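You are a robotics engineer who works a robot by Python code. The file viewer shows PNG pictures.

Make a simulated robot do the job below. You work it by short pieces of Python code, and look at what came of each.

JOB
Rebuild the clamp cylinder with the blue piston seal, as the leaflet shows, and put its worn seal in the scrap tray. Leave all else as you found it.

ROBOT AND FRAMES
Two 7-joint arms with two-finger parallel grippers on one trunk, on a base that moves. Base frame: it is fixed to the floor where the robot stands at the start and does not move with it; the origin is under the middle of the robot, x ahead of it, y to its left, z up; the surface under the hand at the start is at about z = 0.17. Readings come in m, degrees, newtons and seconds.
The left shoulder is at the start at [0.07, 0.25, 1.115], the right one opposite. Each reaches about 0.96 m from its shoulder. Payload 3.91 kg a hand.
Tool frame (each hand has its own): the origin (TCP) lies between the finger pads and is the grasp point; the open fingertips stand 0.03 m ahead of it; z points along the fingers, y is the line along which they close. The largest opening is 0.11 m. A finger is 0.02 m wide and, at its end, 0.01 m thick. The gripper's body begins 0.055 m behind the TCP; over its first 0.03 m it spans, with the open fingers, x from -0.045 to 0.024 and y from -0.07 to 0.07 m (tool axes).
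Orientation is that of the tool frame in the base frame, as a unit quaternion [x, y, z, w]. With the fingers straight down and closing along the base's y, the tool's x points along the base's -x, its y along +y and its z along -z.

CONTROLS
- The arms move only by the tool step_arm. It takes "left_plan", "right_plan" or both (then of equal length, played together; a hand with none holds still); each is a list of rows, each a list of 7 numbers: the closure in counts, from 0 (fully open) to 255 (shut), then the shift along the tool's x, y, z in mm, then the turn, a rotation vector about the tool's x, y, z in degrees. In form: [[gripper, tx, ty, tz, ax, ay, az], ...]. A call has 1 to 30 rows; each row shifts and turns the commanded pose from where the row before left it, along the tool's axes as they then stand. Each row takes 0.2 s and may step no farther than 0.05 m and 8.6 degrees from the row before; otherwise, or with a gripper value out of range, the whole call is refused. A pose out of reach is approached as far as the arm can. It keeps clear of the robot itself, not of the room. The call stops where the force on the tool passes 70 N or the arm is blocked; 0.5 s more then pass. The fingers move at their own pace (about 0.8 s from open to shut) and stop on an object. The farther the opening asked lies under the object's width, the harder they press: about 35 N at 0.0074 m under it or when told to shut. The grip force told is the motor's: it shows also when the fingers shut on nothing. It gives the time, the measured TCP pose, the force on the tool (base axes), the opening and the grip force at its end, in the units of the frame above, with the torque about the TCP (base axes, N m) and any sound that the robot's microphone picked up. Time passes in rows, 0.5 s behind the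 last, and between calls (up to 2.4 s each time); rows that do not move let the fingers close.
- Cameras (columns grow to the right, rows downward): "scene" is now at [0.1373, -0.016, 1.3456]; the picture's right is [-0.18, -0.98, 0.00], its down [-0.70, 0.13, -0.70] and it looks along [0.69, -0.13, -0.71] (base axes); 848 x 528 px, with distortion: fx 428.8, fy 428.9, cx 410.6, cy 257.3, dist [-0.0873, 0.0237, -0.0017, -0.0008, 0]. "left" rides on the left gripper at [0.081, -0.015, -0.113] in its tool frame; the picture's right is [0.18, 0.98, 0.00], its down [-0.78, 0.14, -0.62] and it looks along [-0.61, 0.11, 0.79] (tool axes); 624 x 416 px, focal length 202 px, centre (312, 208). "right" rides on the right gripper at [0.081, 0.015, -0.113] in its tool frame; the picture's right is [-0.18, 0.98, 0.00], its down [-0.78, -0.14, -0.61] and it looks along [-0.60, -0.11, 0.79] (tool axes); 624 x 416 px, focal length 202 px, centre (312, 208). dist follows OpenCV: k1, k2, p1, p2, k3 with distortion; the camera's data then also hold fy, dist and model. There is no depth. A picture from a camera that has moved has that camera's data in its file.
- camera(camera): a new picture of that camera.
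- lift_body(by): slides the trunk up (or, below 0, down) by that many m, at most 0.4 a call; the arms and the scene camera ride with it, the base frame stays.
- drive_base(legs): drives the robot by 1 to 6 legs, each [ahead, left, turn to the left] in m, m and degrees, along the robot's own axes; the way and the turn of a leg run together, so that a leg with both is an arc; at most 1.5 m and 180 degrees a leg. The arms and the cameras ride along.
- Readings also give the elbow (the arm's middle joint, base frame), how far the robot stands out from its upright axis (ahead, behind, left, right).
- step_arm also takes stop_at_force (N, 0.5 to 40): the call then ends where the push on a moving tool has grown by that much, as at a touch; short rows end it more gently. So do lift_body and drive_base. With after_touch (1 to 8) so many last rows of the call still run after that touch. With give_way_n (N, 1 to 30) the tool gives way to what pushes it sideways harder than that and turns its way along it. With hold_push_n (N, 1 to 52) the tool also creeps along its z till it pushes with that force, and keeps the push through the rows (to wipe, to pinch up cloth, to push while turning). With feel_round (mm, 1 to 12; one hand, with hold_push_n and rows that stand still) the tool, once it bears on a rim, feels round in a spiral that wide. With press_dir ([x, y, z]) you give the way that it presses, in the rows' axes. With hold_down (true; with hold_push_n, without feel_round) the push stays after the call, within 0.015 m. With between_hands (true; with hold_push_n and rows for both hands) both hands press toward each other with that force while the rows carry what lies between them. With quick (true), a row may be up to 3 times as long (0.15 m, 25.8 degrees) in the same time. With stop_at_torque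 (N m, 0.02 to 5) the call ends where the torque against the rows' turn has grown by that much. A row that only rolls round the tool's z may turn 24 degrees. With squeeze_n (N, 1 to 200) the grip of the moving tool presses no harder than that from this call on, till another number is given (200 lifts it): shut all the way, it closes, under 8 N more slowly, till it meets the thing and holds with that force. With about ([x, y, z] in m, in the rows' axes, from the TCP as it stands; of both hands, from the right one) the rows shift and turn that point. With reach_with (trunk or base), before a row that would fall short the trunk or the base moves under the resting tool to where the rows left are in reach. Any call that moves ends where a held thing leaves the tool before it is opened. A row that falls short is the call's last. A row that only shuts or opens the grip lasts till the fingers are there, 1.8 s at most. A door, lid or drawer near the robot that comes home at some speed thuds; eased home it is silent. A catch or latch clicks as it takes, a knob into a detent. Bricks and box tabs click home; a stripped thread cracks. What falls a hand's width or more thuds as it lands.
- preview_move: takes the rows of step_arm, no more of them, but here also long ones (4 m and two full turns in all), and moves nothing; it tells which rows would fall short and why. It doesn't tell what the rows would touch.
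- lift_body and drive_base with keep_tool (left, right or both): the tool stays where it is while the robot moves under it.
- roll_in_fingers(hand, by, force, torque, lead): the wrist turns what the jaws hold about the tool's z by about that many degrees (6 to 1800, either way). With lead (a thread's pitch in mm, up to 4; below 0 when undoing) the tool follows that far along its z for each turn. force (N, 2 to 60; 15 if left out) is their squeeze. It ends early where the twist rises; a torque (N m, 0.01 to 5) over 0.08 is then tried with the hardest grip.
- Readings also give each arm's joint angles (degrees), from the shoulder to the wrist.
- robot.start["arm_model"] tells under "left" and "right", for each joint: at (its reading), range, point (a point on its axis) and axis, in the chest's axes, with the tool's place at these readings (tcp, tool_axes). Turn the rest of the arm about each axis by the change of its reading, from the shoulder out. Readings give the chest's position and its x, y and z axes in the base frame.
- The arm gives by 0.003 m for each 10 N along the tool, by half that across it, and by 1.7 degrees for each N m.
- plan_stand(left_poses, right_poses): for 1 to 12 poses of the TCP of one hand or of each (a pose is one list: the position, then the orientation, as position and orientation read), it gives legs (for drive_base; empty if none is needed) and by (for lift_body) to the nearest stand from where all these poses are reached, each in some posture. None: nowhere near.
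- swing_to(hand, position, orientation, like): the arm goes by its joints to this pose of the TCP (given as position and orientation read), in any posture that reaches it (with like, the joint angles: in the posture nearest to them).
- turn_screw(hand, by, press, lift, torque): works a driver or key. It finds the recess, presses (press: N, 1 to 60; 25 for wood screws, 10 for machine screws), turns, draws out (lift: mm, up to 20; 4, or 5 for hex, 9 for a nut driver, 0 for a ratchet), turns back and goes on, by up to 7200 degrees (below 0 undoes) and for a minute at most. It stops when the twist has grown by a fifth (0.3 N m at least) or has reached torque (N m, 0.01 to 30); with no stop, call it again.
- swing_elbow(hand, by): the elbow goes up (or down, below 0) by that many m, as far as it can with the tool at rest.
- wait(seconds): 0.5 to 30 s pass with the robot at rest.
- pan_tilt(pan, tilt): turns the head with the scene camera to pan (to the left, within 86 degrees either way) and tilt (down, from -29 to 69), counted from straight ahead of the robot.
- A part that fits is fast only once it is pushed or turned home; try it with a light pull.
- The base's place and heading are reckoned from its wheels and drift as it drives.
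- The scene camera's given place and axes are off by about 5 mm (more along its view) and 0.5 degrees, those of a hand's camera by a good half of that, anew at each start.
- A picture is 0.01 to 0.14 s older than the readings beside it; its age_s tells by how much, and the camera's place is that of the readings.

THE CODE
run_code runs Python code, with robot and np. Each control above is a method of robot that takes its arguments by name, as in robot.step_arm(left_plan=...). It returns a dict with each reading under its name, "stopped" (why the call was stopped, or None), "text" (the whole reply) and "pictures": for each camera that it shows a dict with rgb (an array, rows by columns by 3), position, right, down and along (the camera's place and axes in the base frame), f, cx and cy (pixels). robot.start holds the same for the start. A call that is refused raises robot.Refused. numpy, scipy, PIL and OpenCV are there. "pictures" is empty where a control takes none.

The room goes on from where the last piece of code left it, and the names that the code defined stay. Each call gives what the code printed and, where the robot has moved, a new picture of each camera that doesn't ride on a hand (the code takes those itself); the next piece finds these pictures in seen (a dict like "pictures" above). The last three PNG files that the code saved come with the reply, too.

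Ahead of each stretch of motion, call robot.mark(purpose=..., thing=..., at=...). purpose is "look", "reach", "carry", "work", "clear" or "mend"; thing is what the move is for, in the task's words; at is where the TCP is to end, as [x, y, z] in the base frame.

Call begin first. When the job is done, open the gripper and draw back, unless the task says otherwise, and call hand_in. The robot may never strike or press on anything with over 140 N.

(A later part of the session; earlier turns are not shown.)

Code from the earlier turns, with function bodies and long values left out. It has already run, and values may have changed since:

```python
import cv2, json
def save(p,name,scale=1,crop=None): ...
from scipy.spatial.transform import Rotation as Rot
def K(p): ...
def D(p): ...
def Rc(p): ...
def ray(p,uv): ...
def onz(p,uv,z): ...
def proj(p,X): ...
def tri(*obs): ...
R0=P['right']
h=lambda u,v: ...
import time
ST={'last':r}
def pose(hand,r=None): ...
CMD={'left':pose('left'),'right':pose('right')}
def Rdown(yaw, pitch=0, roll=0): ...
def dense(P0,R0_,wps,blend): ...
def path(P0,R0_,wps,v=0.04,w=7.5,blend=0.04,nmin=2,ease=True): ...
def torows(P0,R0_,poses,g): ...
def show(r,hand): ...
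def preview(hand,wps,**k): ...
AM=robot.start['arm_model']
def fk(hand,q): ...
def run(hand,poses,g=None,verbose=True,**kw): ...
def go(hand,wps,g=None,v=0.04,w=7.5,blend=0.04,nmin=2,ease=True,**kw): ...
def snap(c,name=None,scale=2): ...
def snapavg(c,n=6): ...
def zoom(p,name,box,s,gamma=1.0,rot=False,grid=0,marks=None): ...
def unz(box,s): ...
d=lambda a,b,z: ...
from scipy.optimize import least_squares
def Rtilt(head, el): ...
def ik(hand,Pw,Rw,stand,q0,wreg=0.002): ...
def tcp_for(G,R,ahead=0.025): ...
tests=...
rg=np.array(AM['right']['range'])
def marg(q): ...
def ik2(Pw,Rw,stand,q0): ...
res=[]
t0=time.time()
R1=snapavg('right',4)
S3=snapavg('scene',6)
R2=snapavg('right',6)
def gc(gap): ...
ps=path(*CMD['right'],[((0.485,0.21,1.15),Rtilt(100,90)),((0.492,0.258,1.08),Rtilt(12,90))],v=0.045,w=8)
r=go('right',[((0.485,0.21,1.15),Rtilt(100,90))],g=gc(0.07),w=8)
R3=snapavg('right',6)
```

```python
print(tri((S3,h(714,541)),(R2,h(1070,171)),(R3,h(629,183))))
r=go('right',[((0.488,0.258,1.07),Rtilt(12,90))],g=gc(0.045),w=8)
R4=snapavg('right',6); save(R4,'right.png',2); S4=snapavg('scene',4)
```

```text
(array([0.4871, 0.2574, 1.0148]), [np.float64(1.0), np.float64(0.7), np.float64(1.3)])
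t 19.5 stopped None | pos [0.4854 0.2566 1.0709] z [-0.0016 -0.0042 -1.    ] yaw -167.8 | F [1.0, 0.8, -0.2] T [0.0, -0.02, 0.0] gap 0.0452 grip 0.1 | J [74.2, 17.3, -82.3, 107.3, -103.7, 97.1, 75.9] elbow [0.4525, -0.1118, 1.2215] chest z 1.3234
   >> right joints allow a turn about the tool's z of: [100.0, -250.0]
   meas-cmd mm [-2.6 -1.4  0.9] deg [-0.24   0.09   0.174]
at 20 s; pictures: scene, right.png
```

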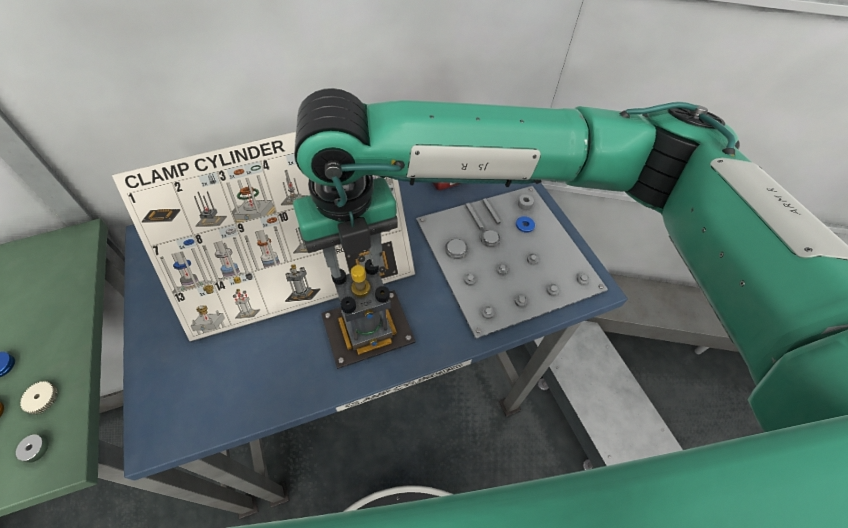

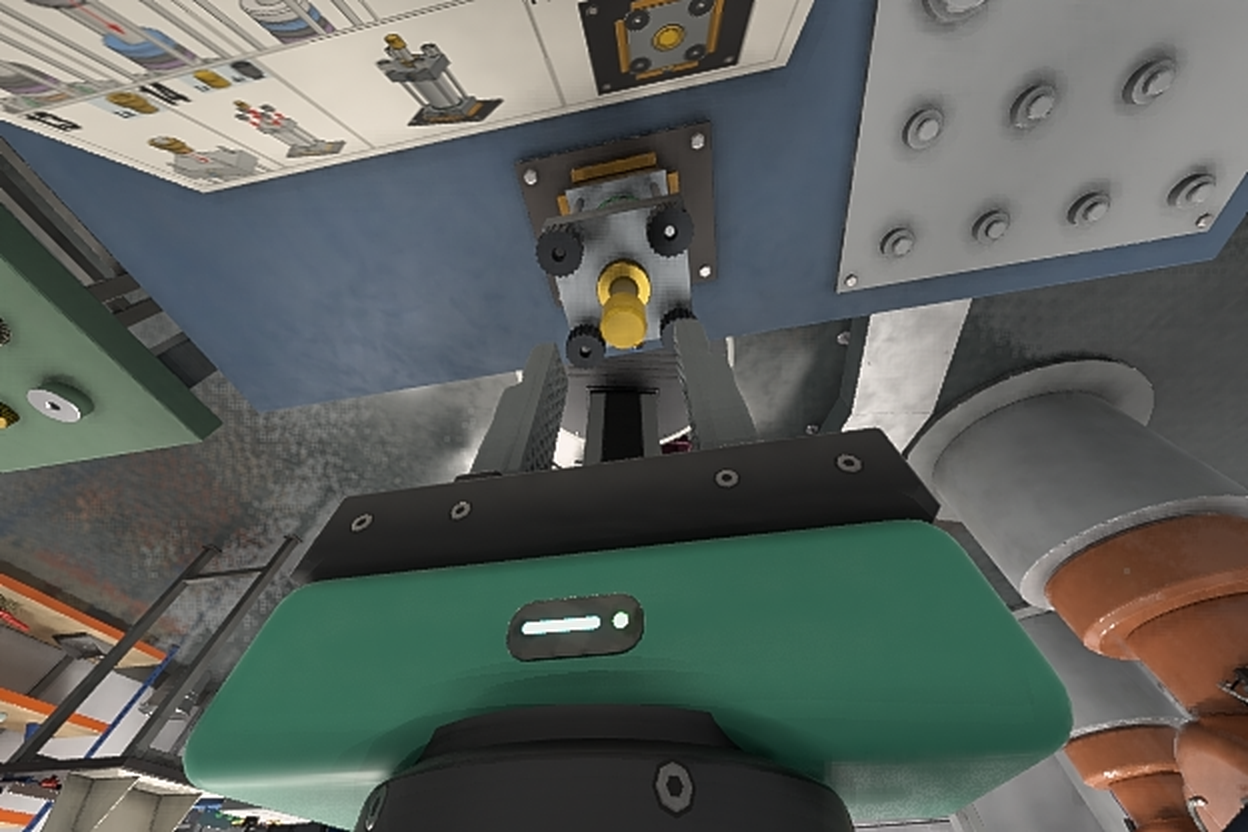

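```python
r=robot.camera(camera='right'); print(r['text']); print(r.keys())
for p in (R0,R1,R2,R3,R4):
    st=p.get('state',robot.start); Pm,Rm=pose('right',st)
    print(Rm.inv().apply(p['position']-Pm),Rm.inv().apply(Rc(p)).ravel(),p['f'])
zoom(R4,'a.png',(250,50,380,200),8,0.7); zoom(R3,'b.png',(260,0,370,135),9,0.7); zoom(R2,'c.png',(415,20,565,125),9,0.7)
```

```text
taken
dict_keys(['stopped', 'text', 'taken', 'pictures'])
[ 0.0809  0.0157 -0.1132] [-0.1764  0.9844 -0.0006 -0.777  -0.1397 -0.6139 -0.6043 -0.1079  0.7894] 202.5
[ 0.0807  0.0157 -0.1121] [-0.1772  0.9842  0.0009 -0.7766 -0.1392 -0.6145 -0.6046 -0.1097  0.789 ] 202.5
[ 0.0802  0.0157 -0.113 ] [-0.178   0.984  -0.0002 -0.7761 -0.1404 -0.6149 -0.6051 -0.1093  0.7886] 202.5
[ 0.0818  0.0166 -0.1109] [-0.1786  0.9839  0.0005 -0.7754 -0.1404 -0.6157 -0.6057 -0.1103  0.788 ] 202.5
[ 0.0833  0.0128 -0.1106] [-0.1807  0.9836  0.0003 -0.7751 -0.1422 -0.6157 -0.6055 -0.1115  0.7879] 202.5
at 20 s; pictures: a.png, b.png, c.png
```

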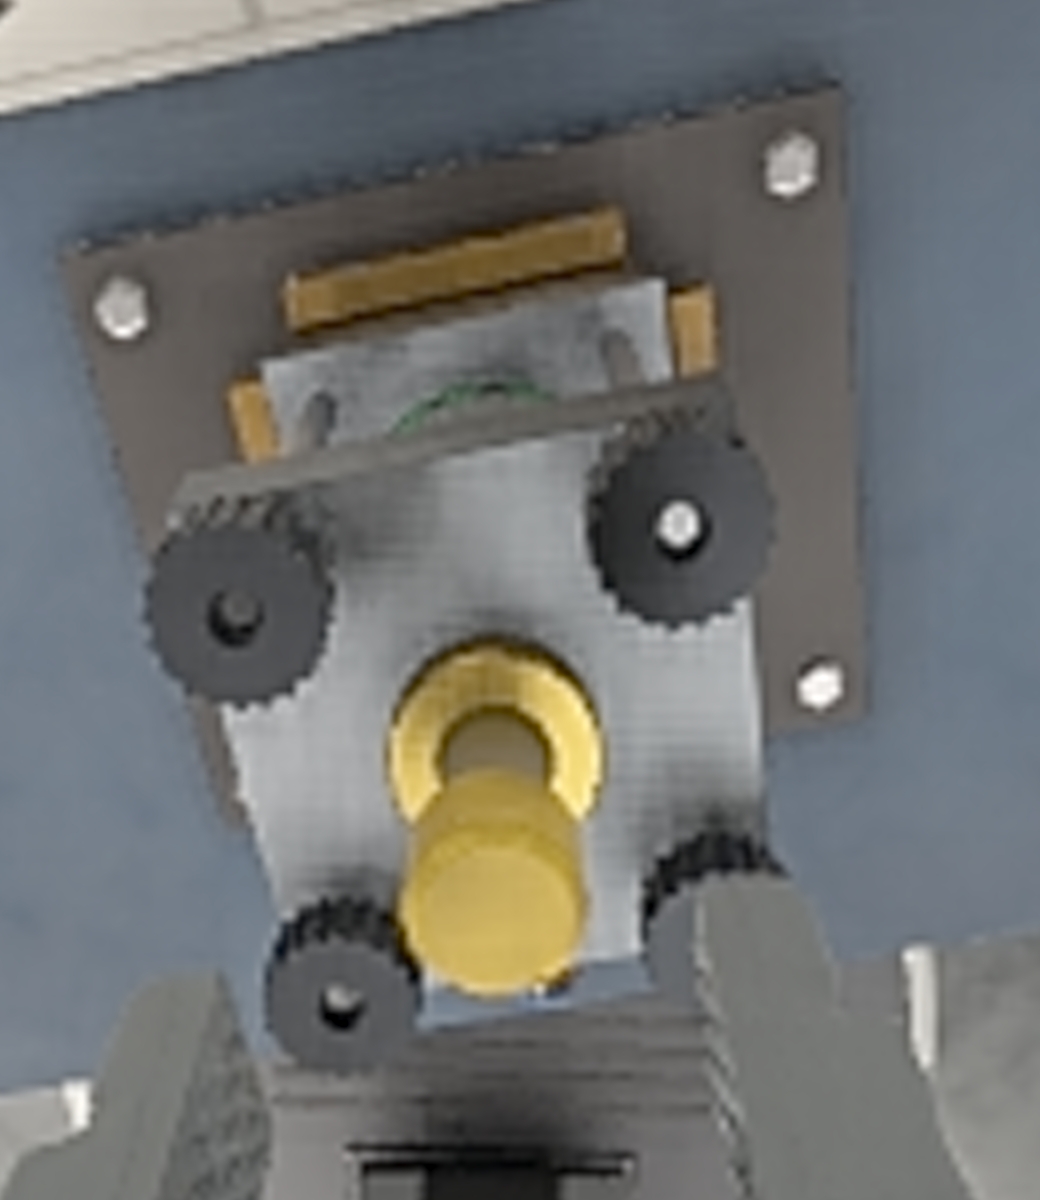

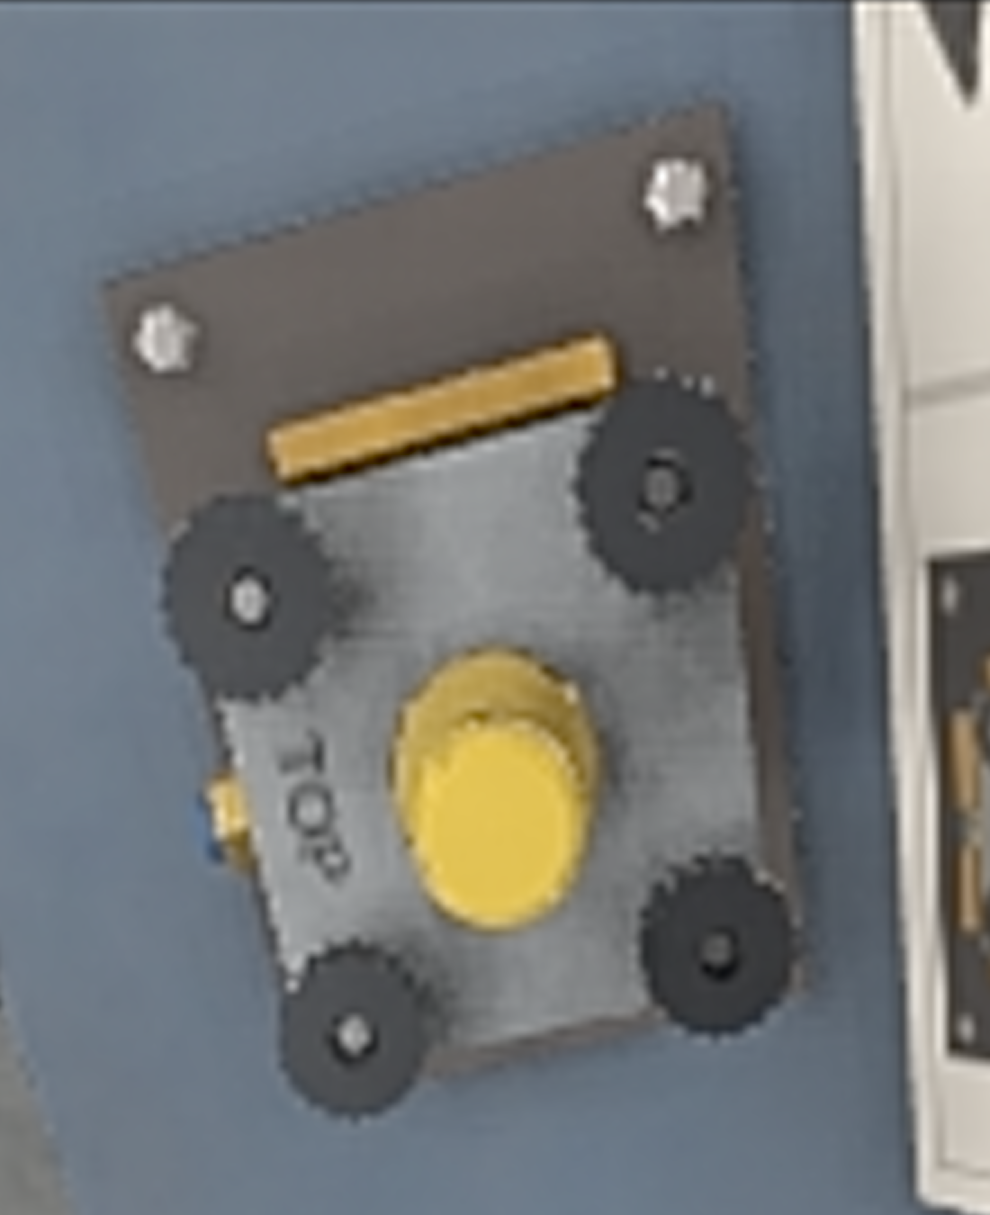

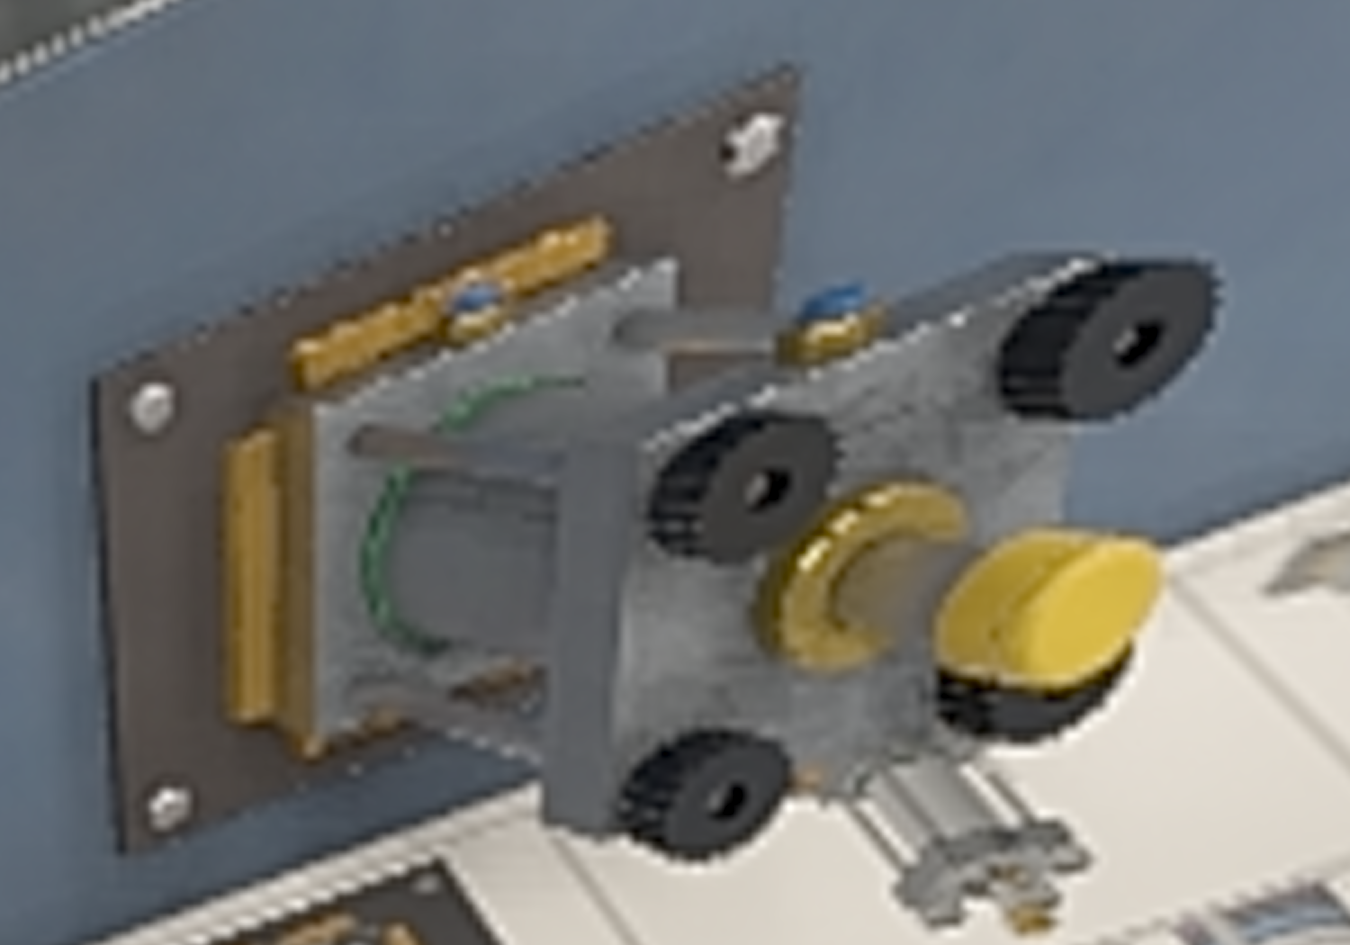

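```python
def camrel(p,st,hand='right'):
    Pm,Rm=pose(hand,st); return Rm.inv().apply(p['position']-Pm),Rm.inv().apply(Rc(p)).ravel()
p=snap('right'); print(p['position'],R4['position'])
r=robot.wait(seconds=0.5); ST['last']=r; show(r,'right'); print(r['chest position'],r['robot x, y, heading'])
for i in range(3):
    p=robot.camera(camera='right'); print(p['taken'] if not isinstance(p['taken'],dict) else p['taken'].keys()); p=p['pictures']['right']; print(p['position'],camrel(p,r))
R5=snapavg('right',6)
a=cv2.cvtColor(R4['f32'],cv2.COLOR_RGB2GRAY)[0:150,200:420];b=cv2.cvtColor(R5['f32'],cv2.COLOR_RGB2GRAY)[0:150,200:420]
print(cv2.phaseCorrelate(a,b),np.abs(a-b).mean())
```

```text
[0.5697 0.2621 1.1813] [0.5697 0.2621 1.1813]
t 20.0 stopped None | pos [0.4855 0.2568 1.0709] z [-0.0016 -0.0042 -1.    ] yaw -167.8 | F [-0.1, 0.0, -0.2] T [0.0, 0.0, -0.04] gap 0.0452 grip 0.1 | J [74.2, 17.3, -82.3, 107.3, -103.7, 97.1, 75.9] elbow [0.454, -0.1133, 1.2206] chest z 1.3234
[0.0128, 0.2404, 1.3234] [0.0087, 0.2388, -0.3]

[0.5699 0.2623 1.1812] (array([ 0.0834,  0.0128, -0.1105]), array([-0.1807,  0.9836,  0.0001, -0.7749, -0.1423, -0.6159, -0.6057, -0.1113,  0.7879]))

[0.5699 0.2623 1.1812] (array([ 0.0834,  0.0128, -0.1105]), array([-0.1807,  0.9836,  0.0001, -0.7749, -0.1423, -0.6159, -0.6057, -0.1113,  0.7879]))

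[0.5699 0.2623 1.1812] (array([ 0.0834,  0.0128, -0.1105]), array([-0.1807,  0.9836,  0.0001, -0.7749, -0.1423, -0.6159, -0.6057, -0.1113,  0.7879]))
((0.5084255678866043, 0.12423852999431517), 1.0034849731727882) 2.586421
at 20 s; pictures: scene
```

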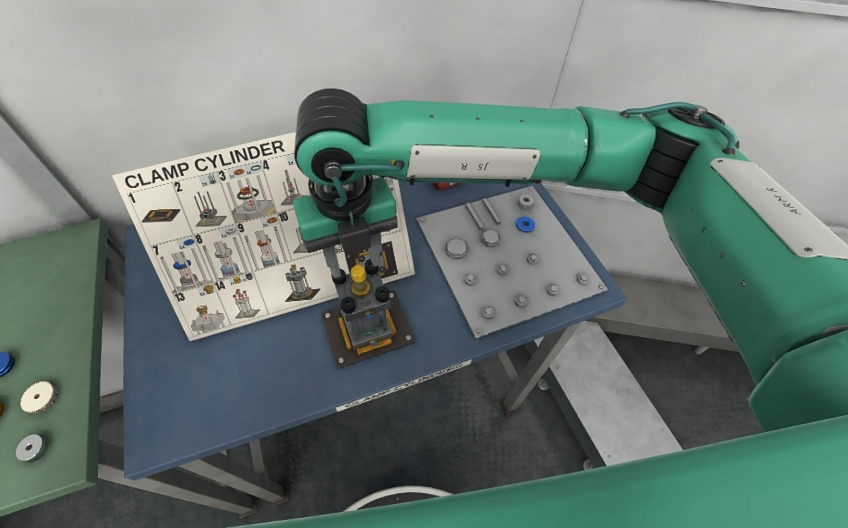

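```python
zoom(R4,'a.png',(405,0,624,155),7); zoom(R2,'b.png',(245,60,395,235),8); zoom(S3,'c.png',(410,130,615,345),6.5)
```

```text
at 20 s; pictures: a.png, b.png, c.png
```

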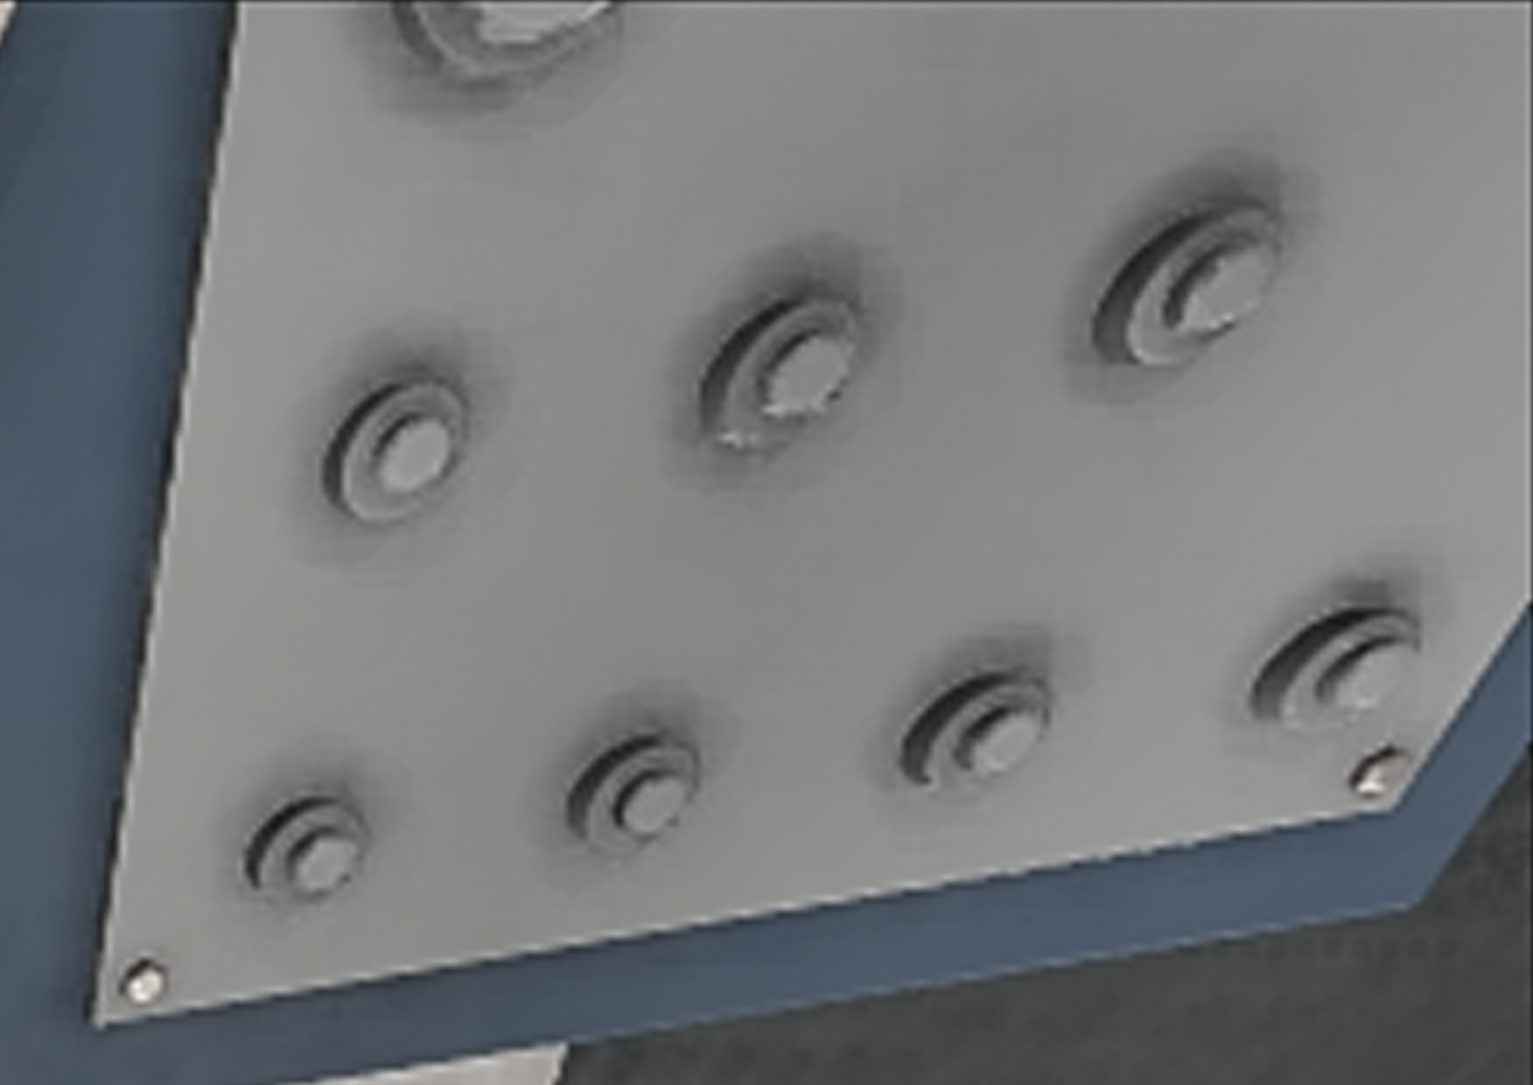

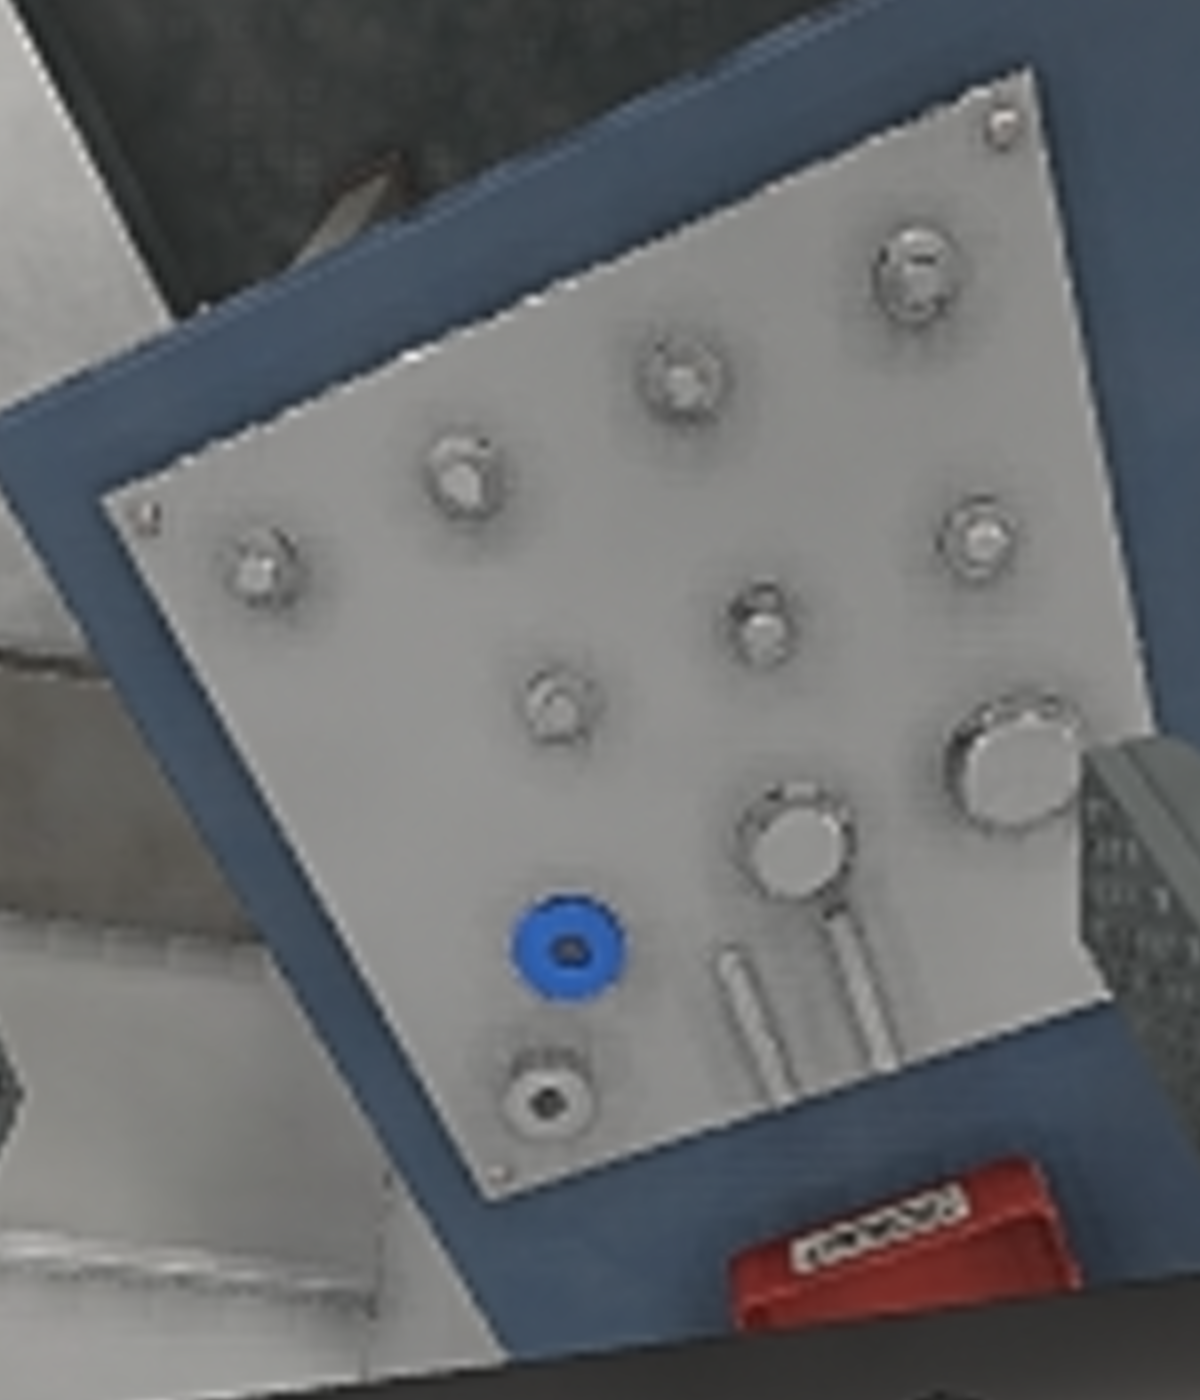

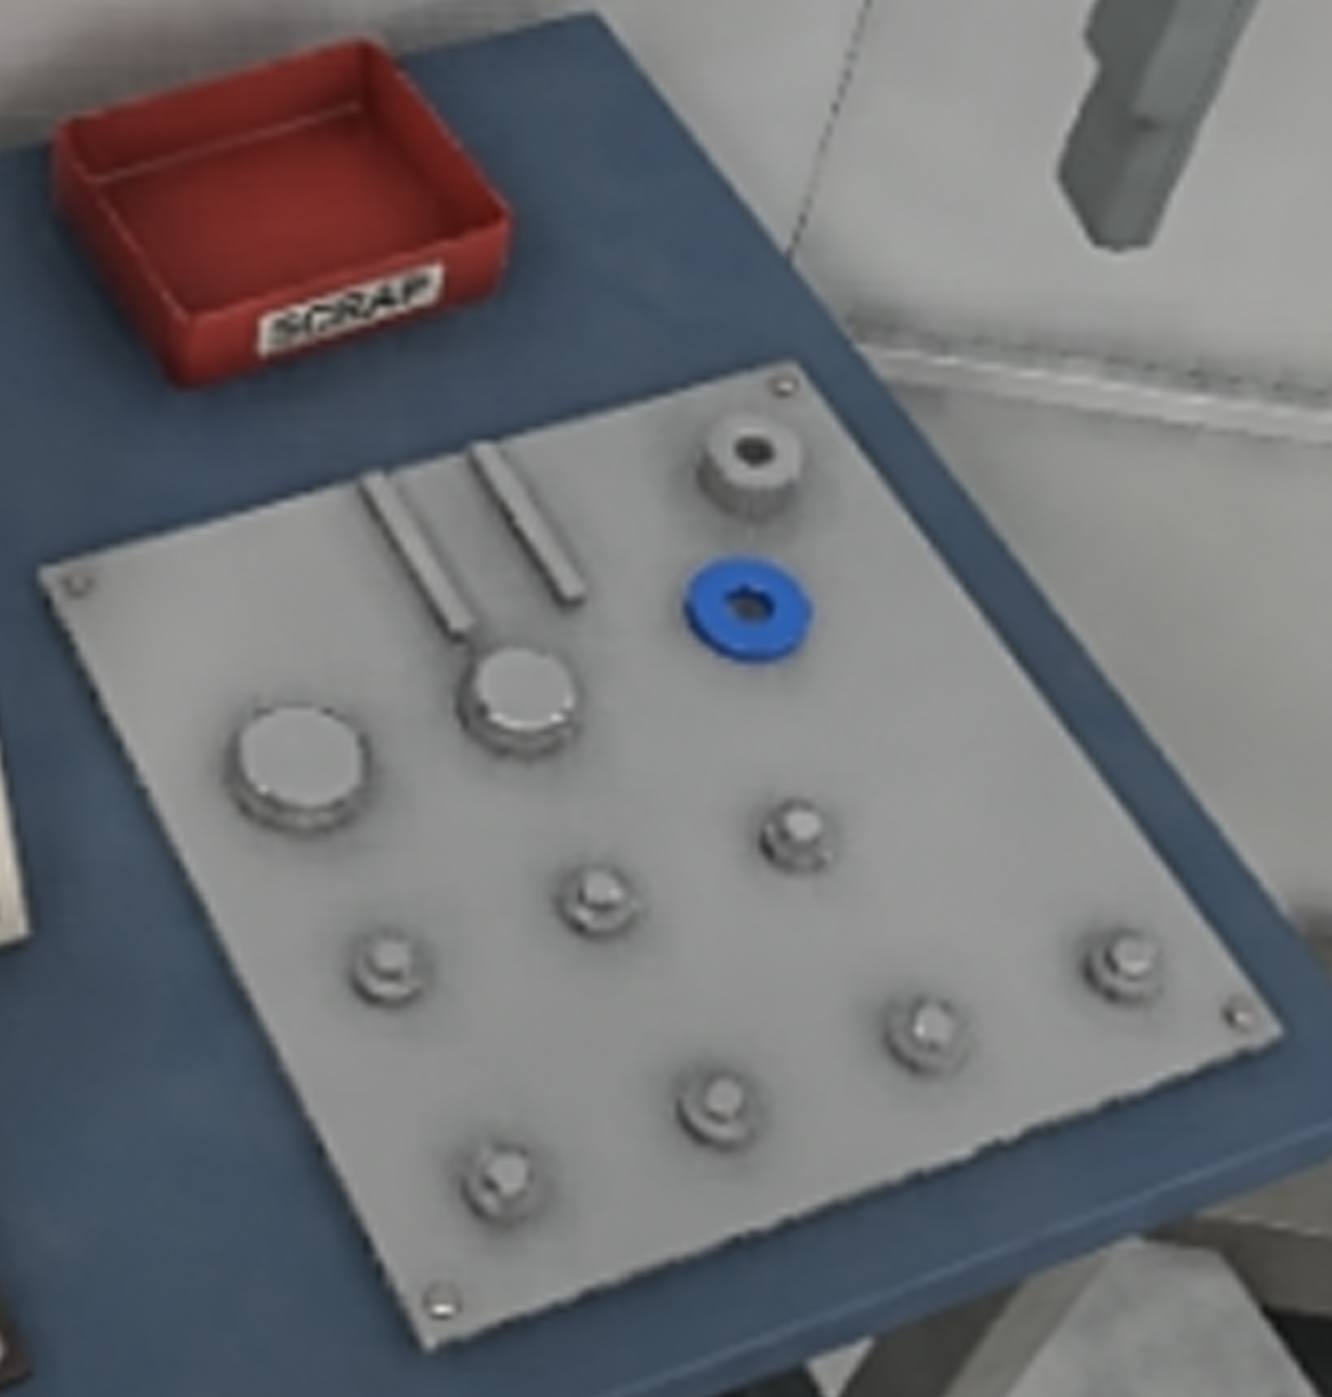

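```python
zoom(R3,'a.png',(285,135,435,240),9); zoom(S3,'b.png',(315,255,420,372),11,0.7); zoom(R1,'c.png',(375,35,624,250),6)
```

```text
at 20 s; pictures: a.png, b.png, c.png
```

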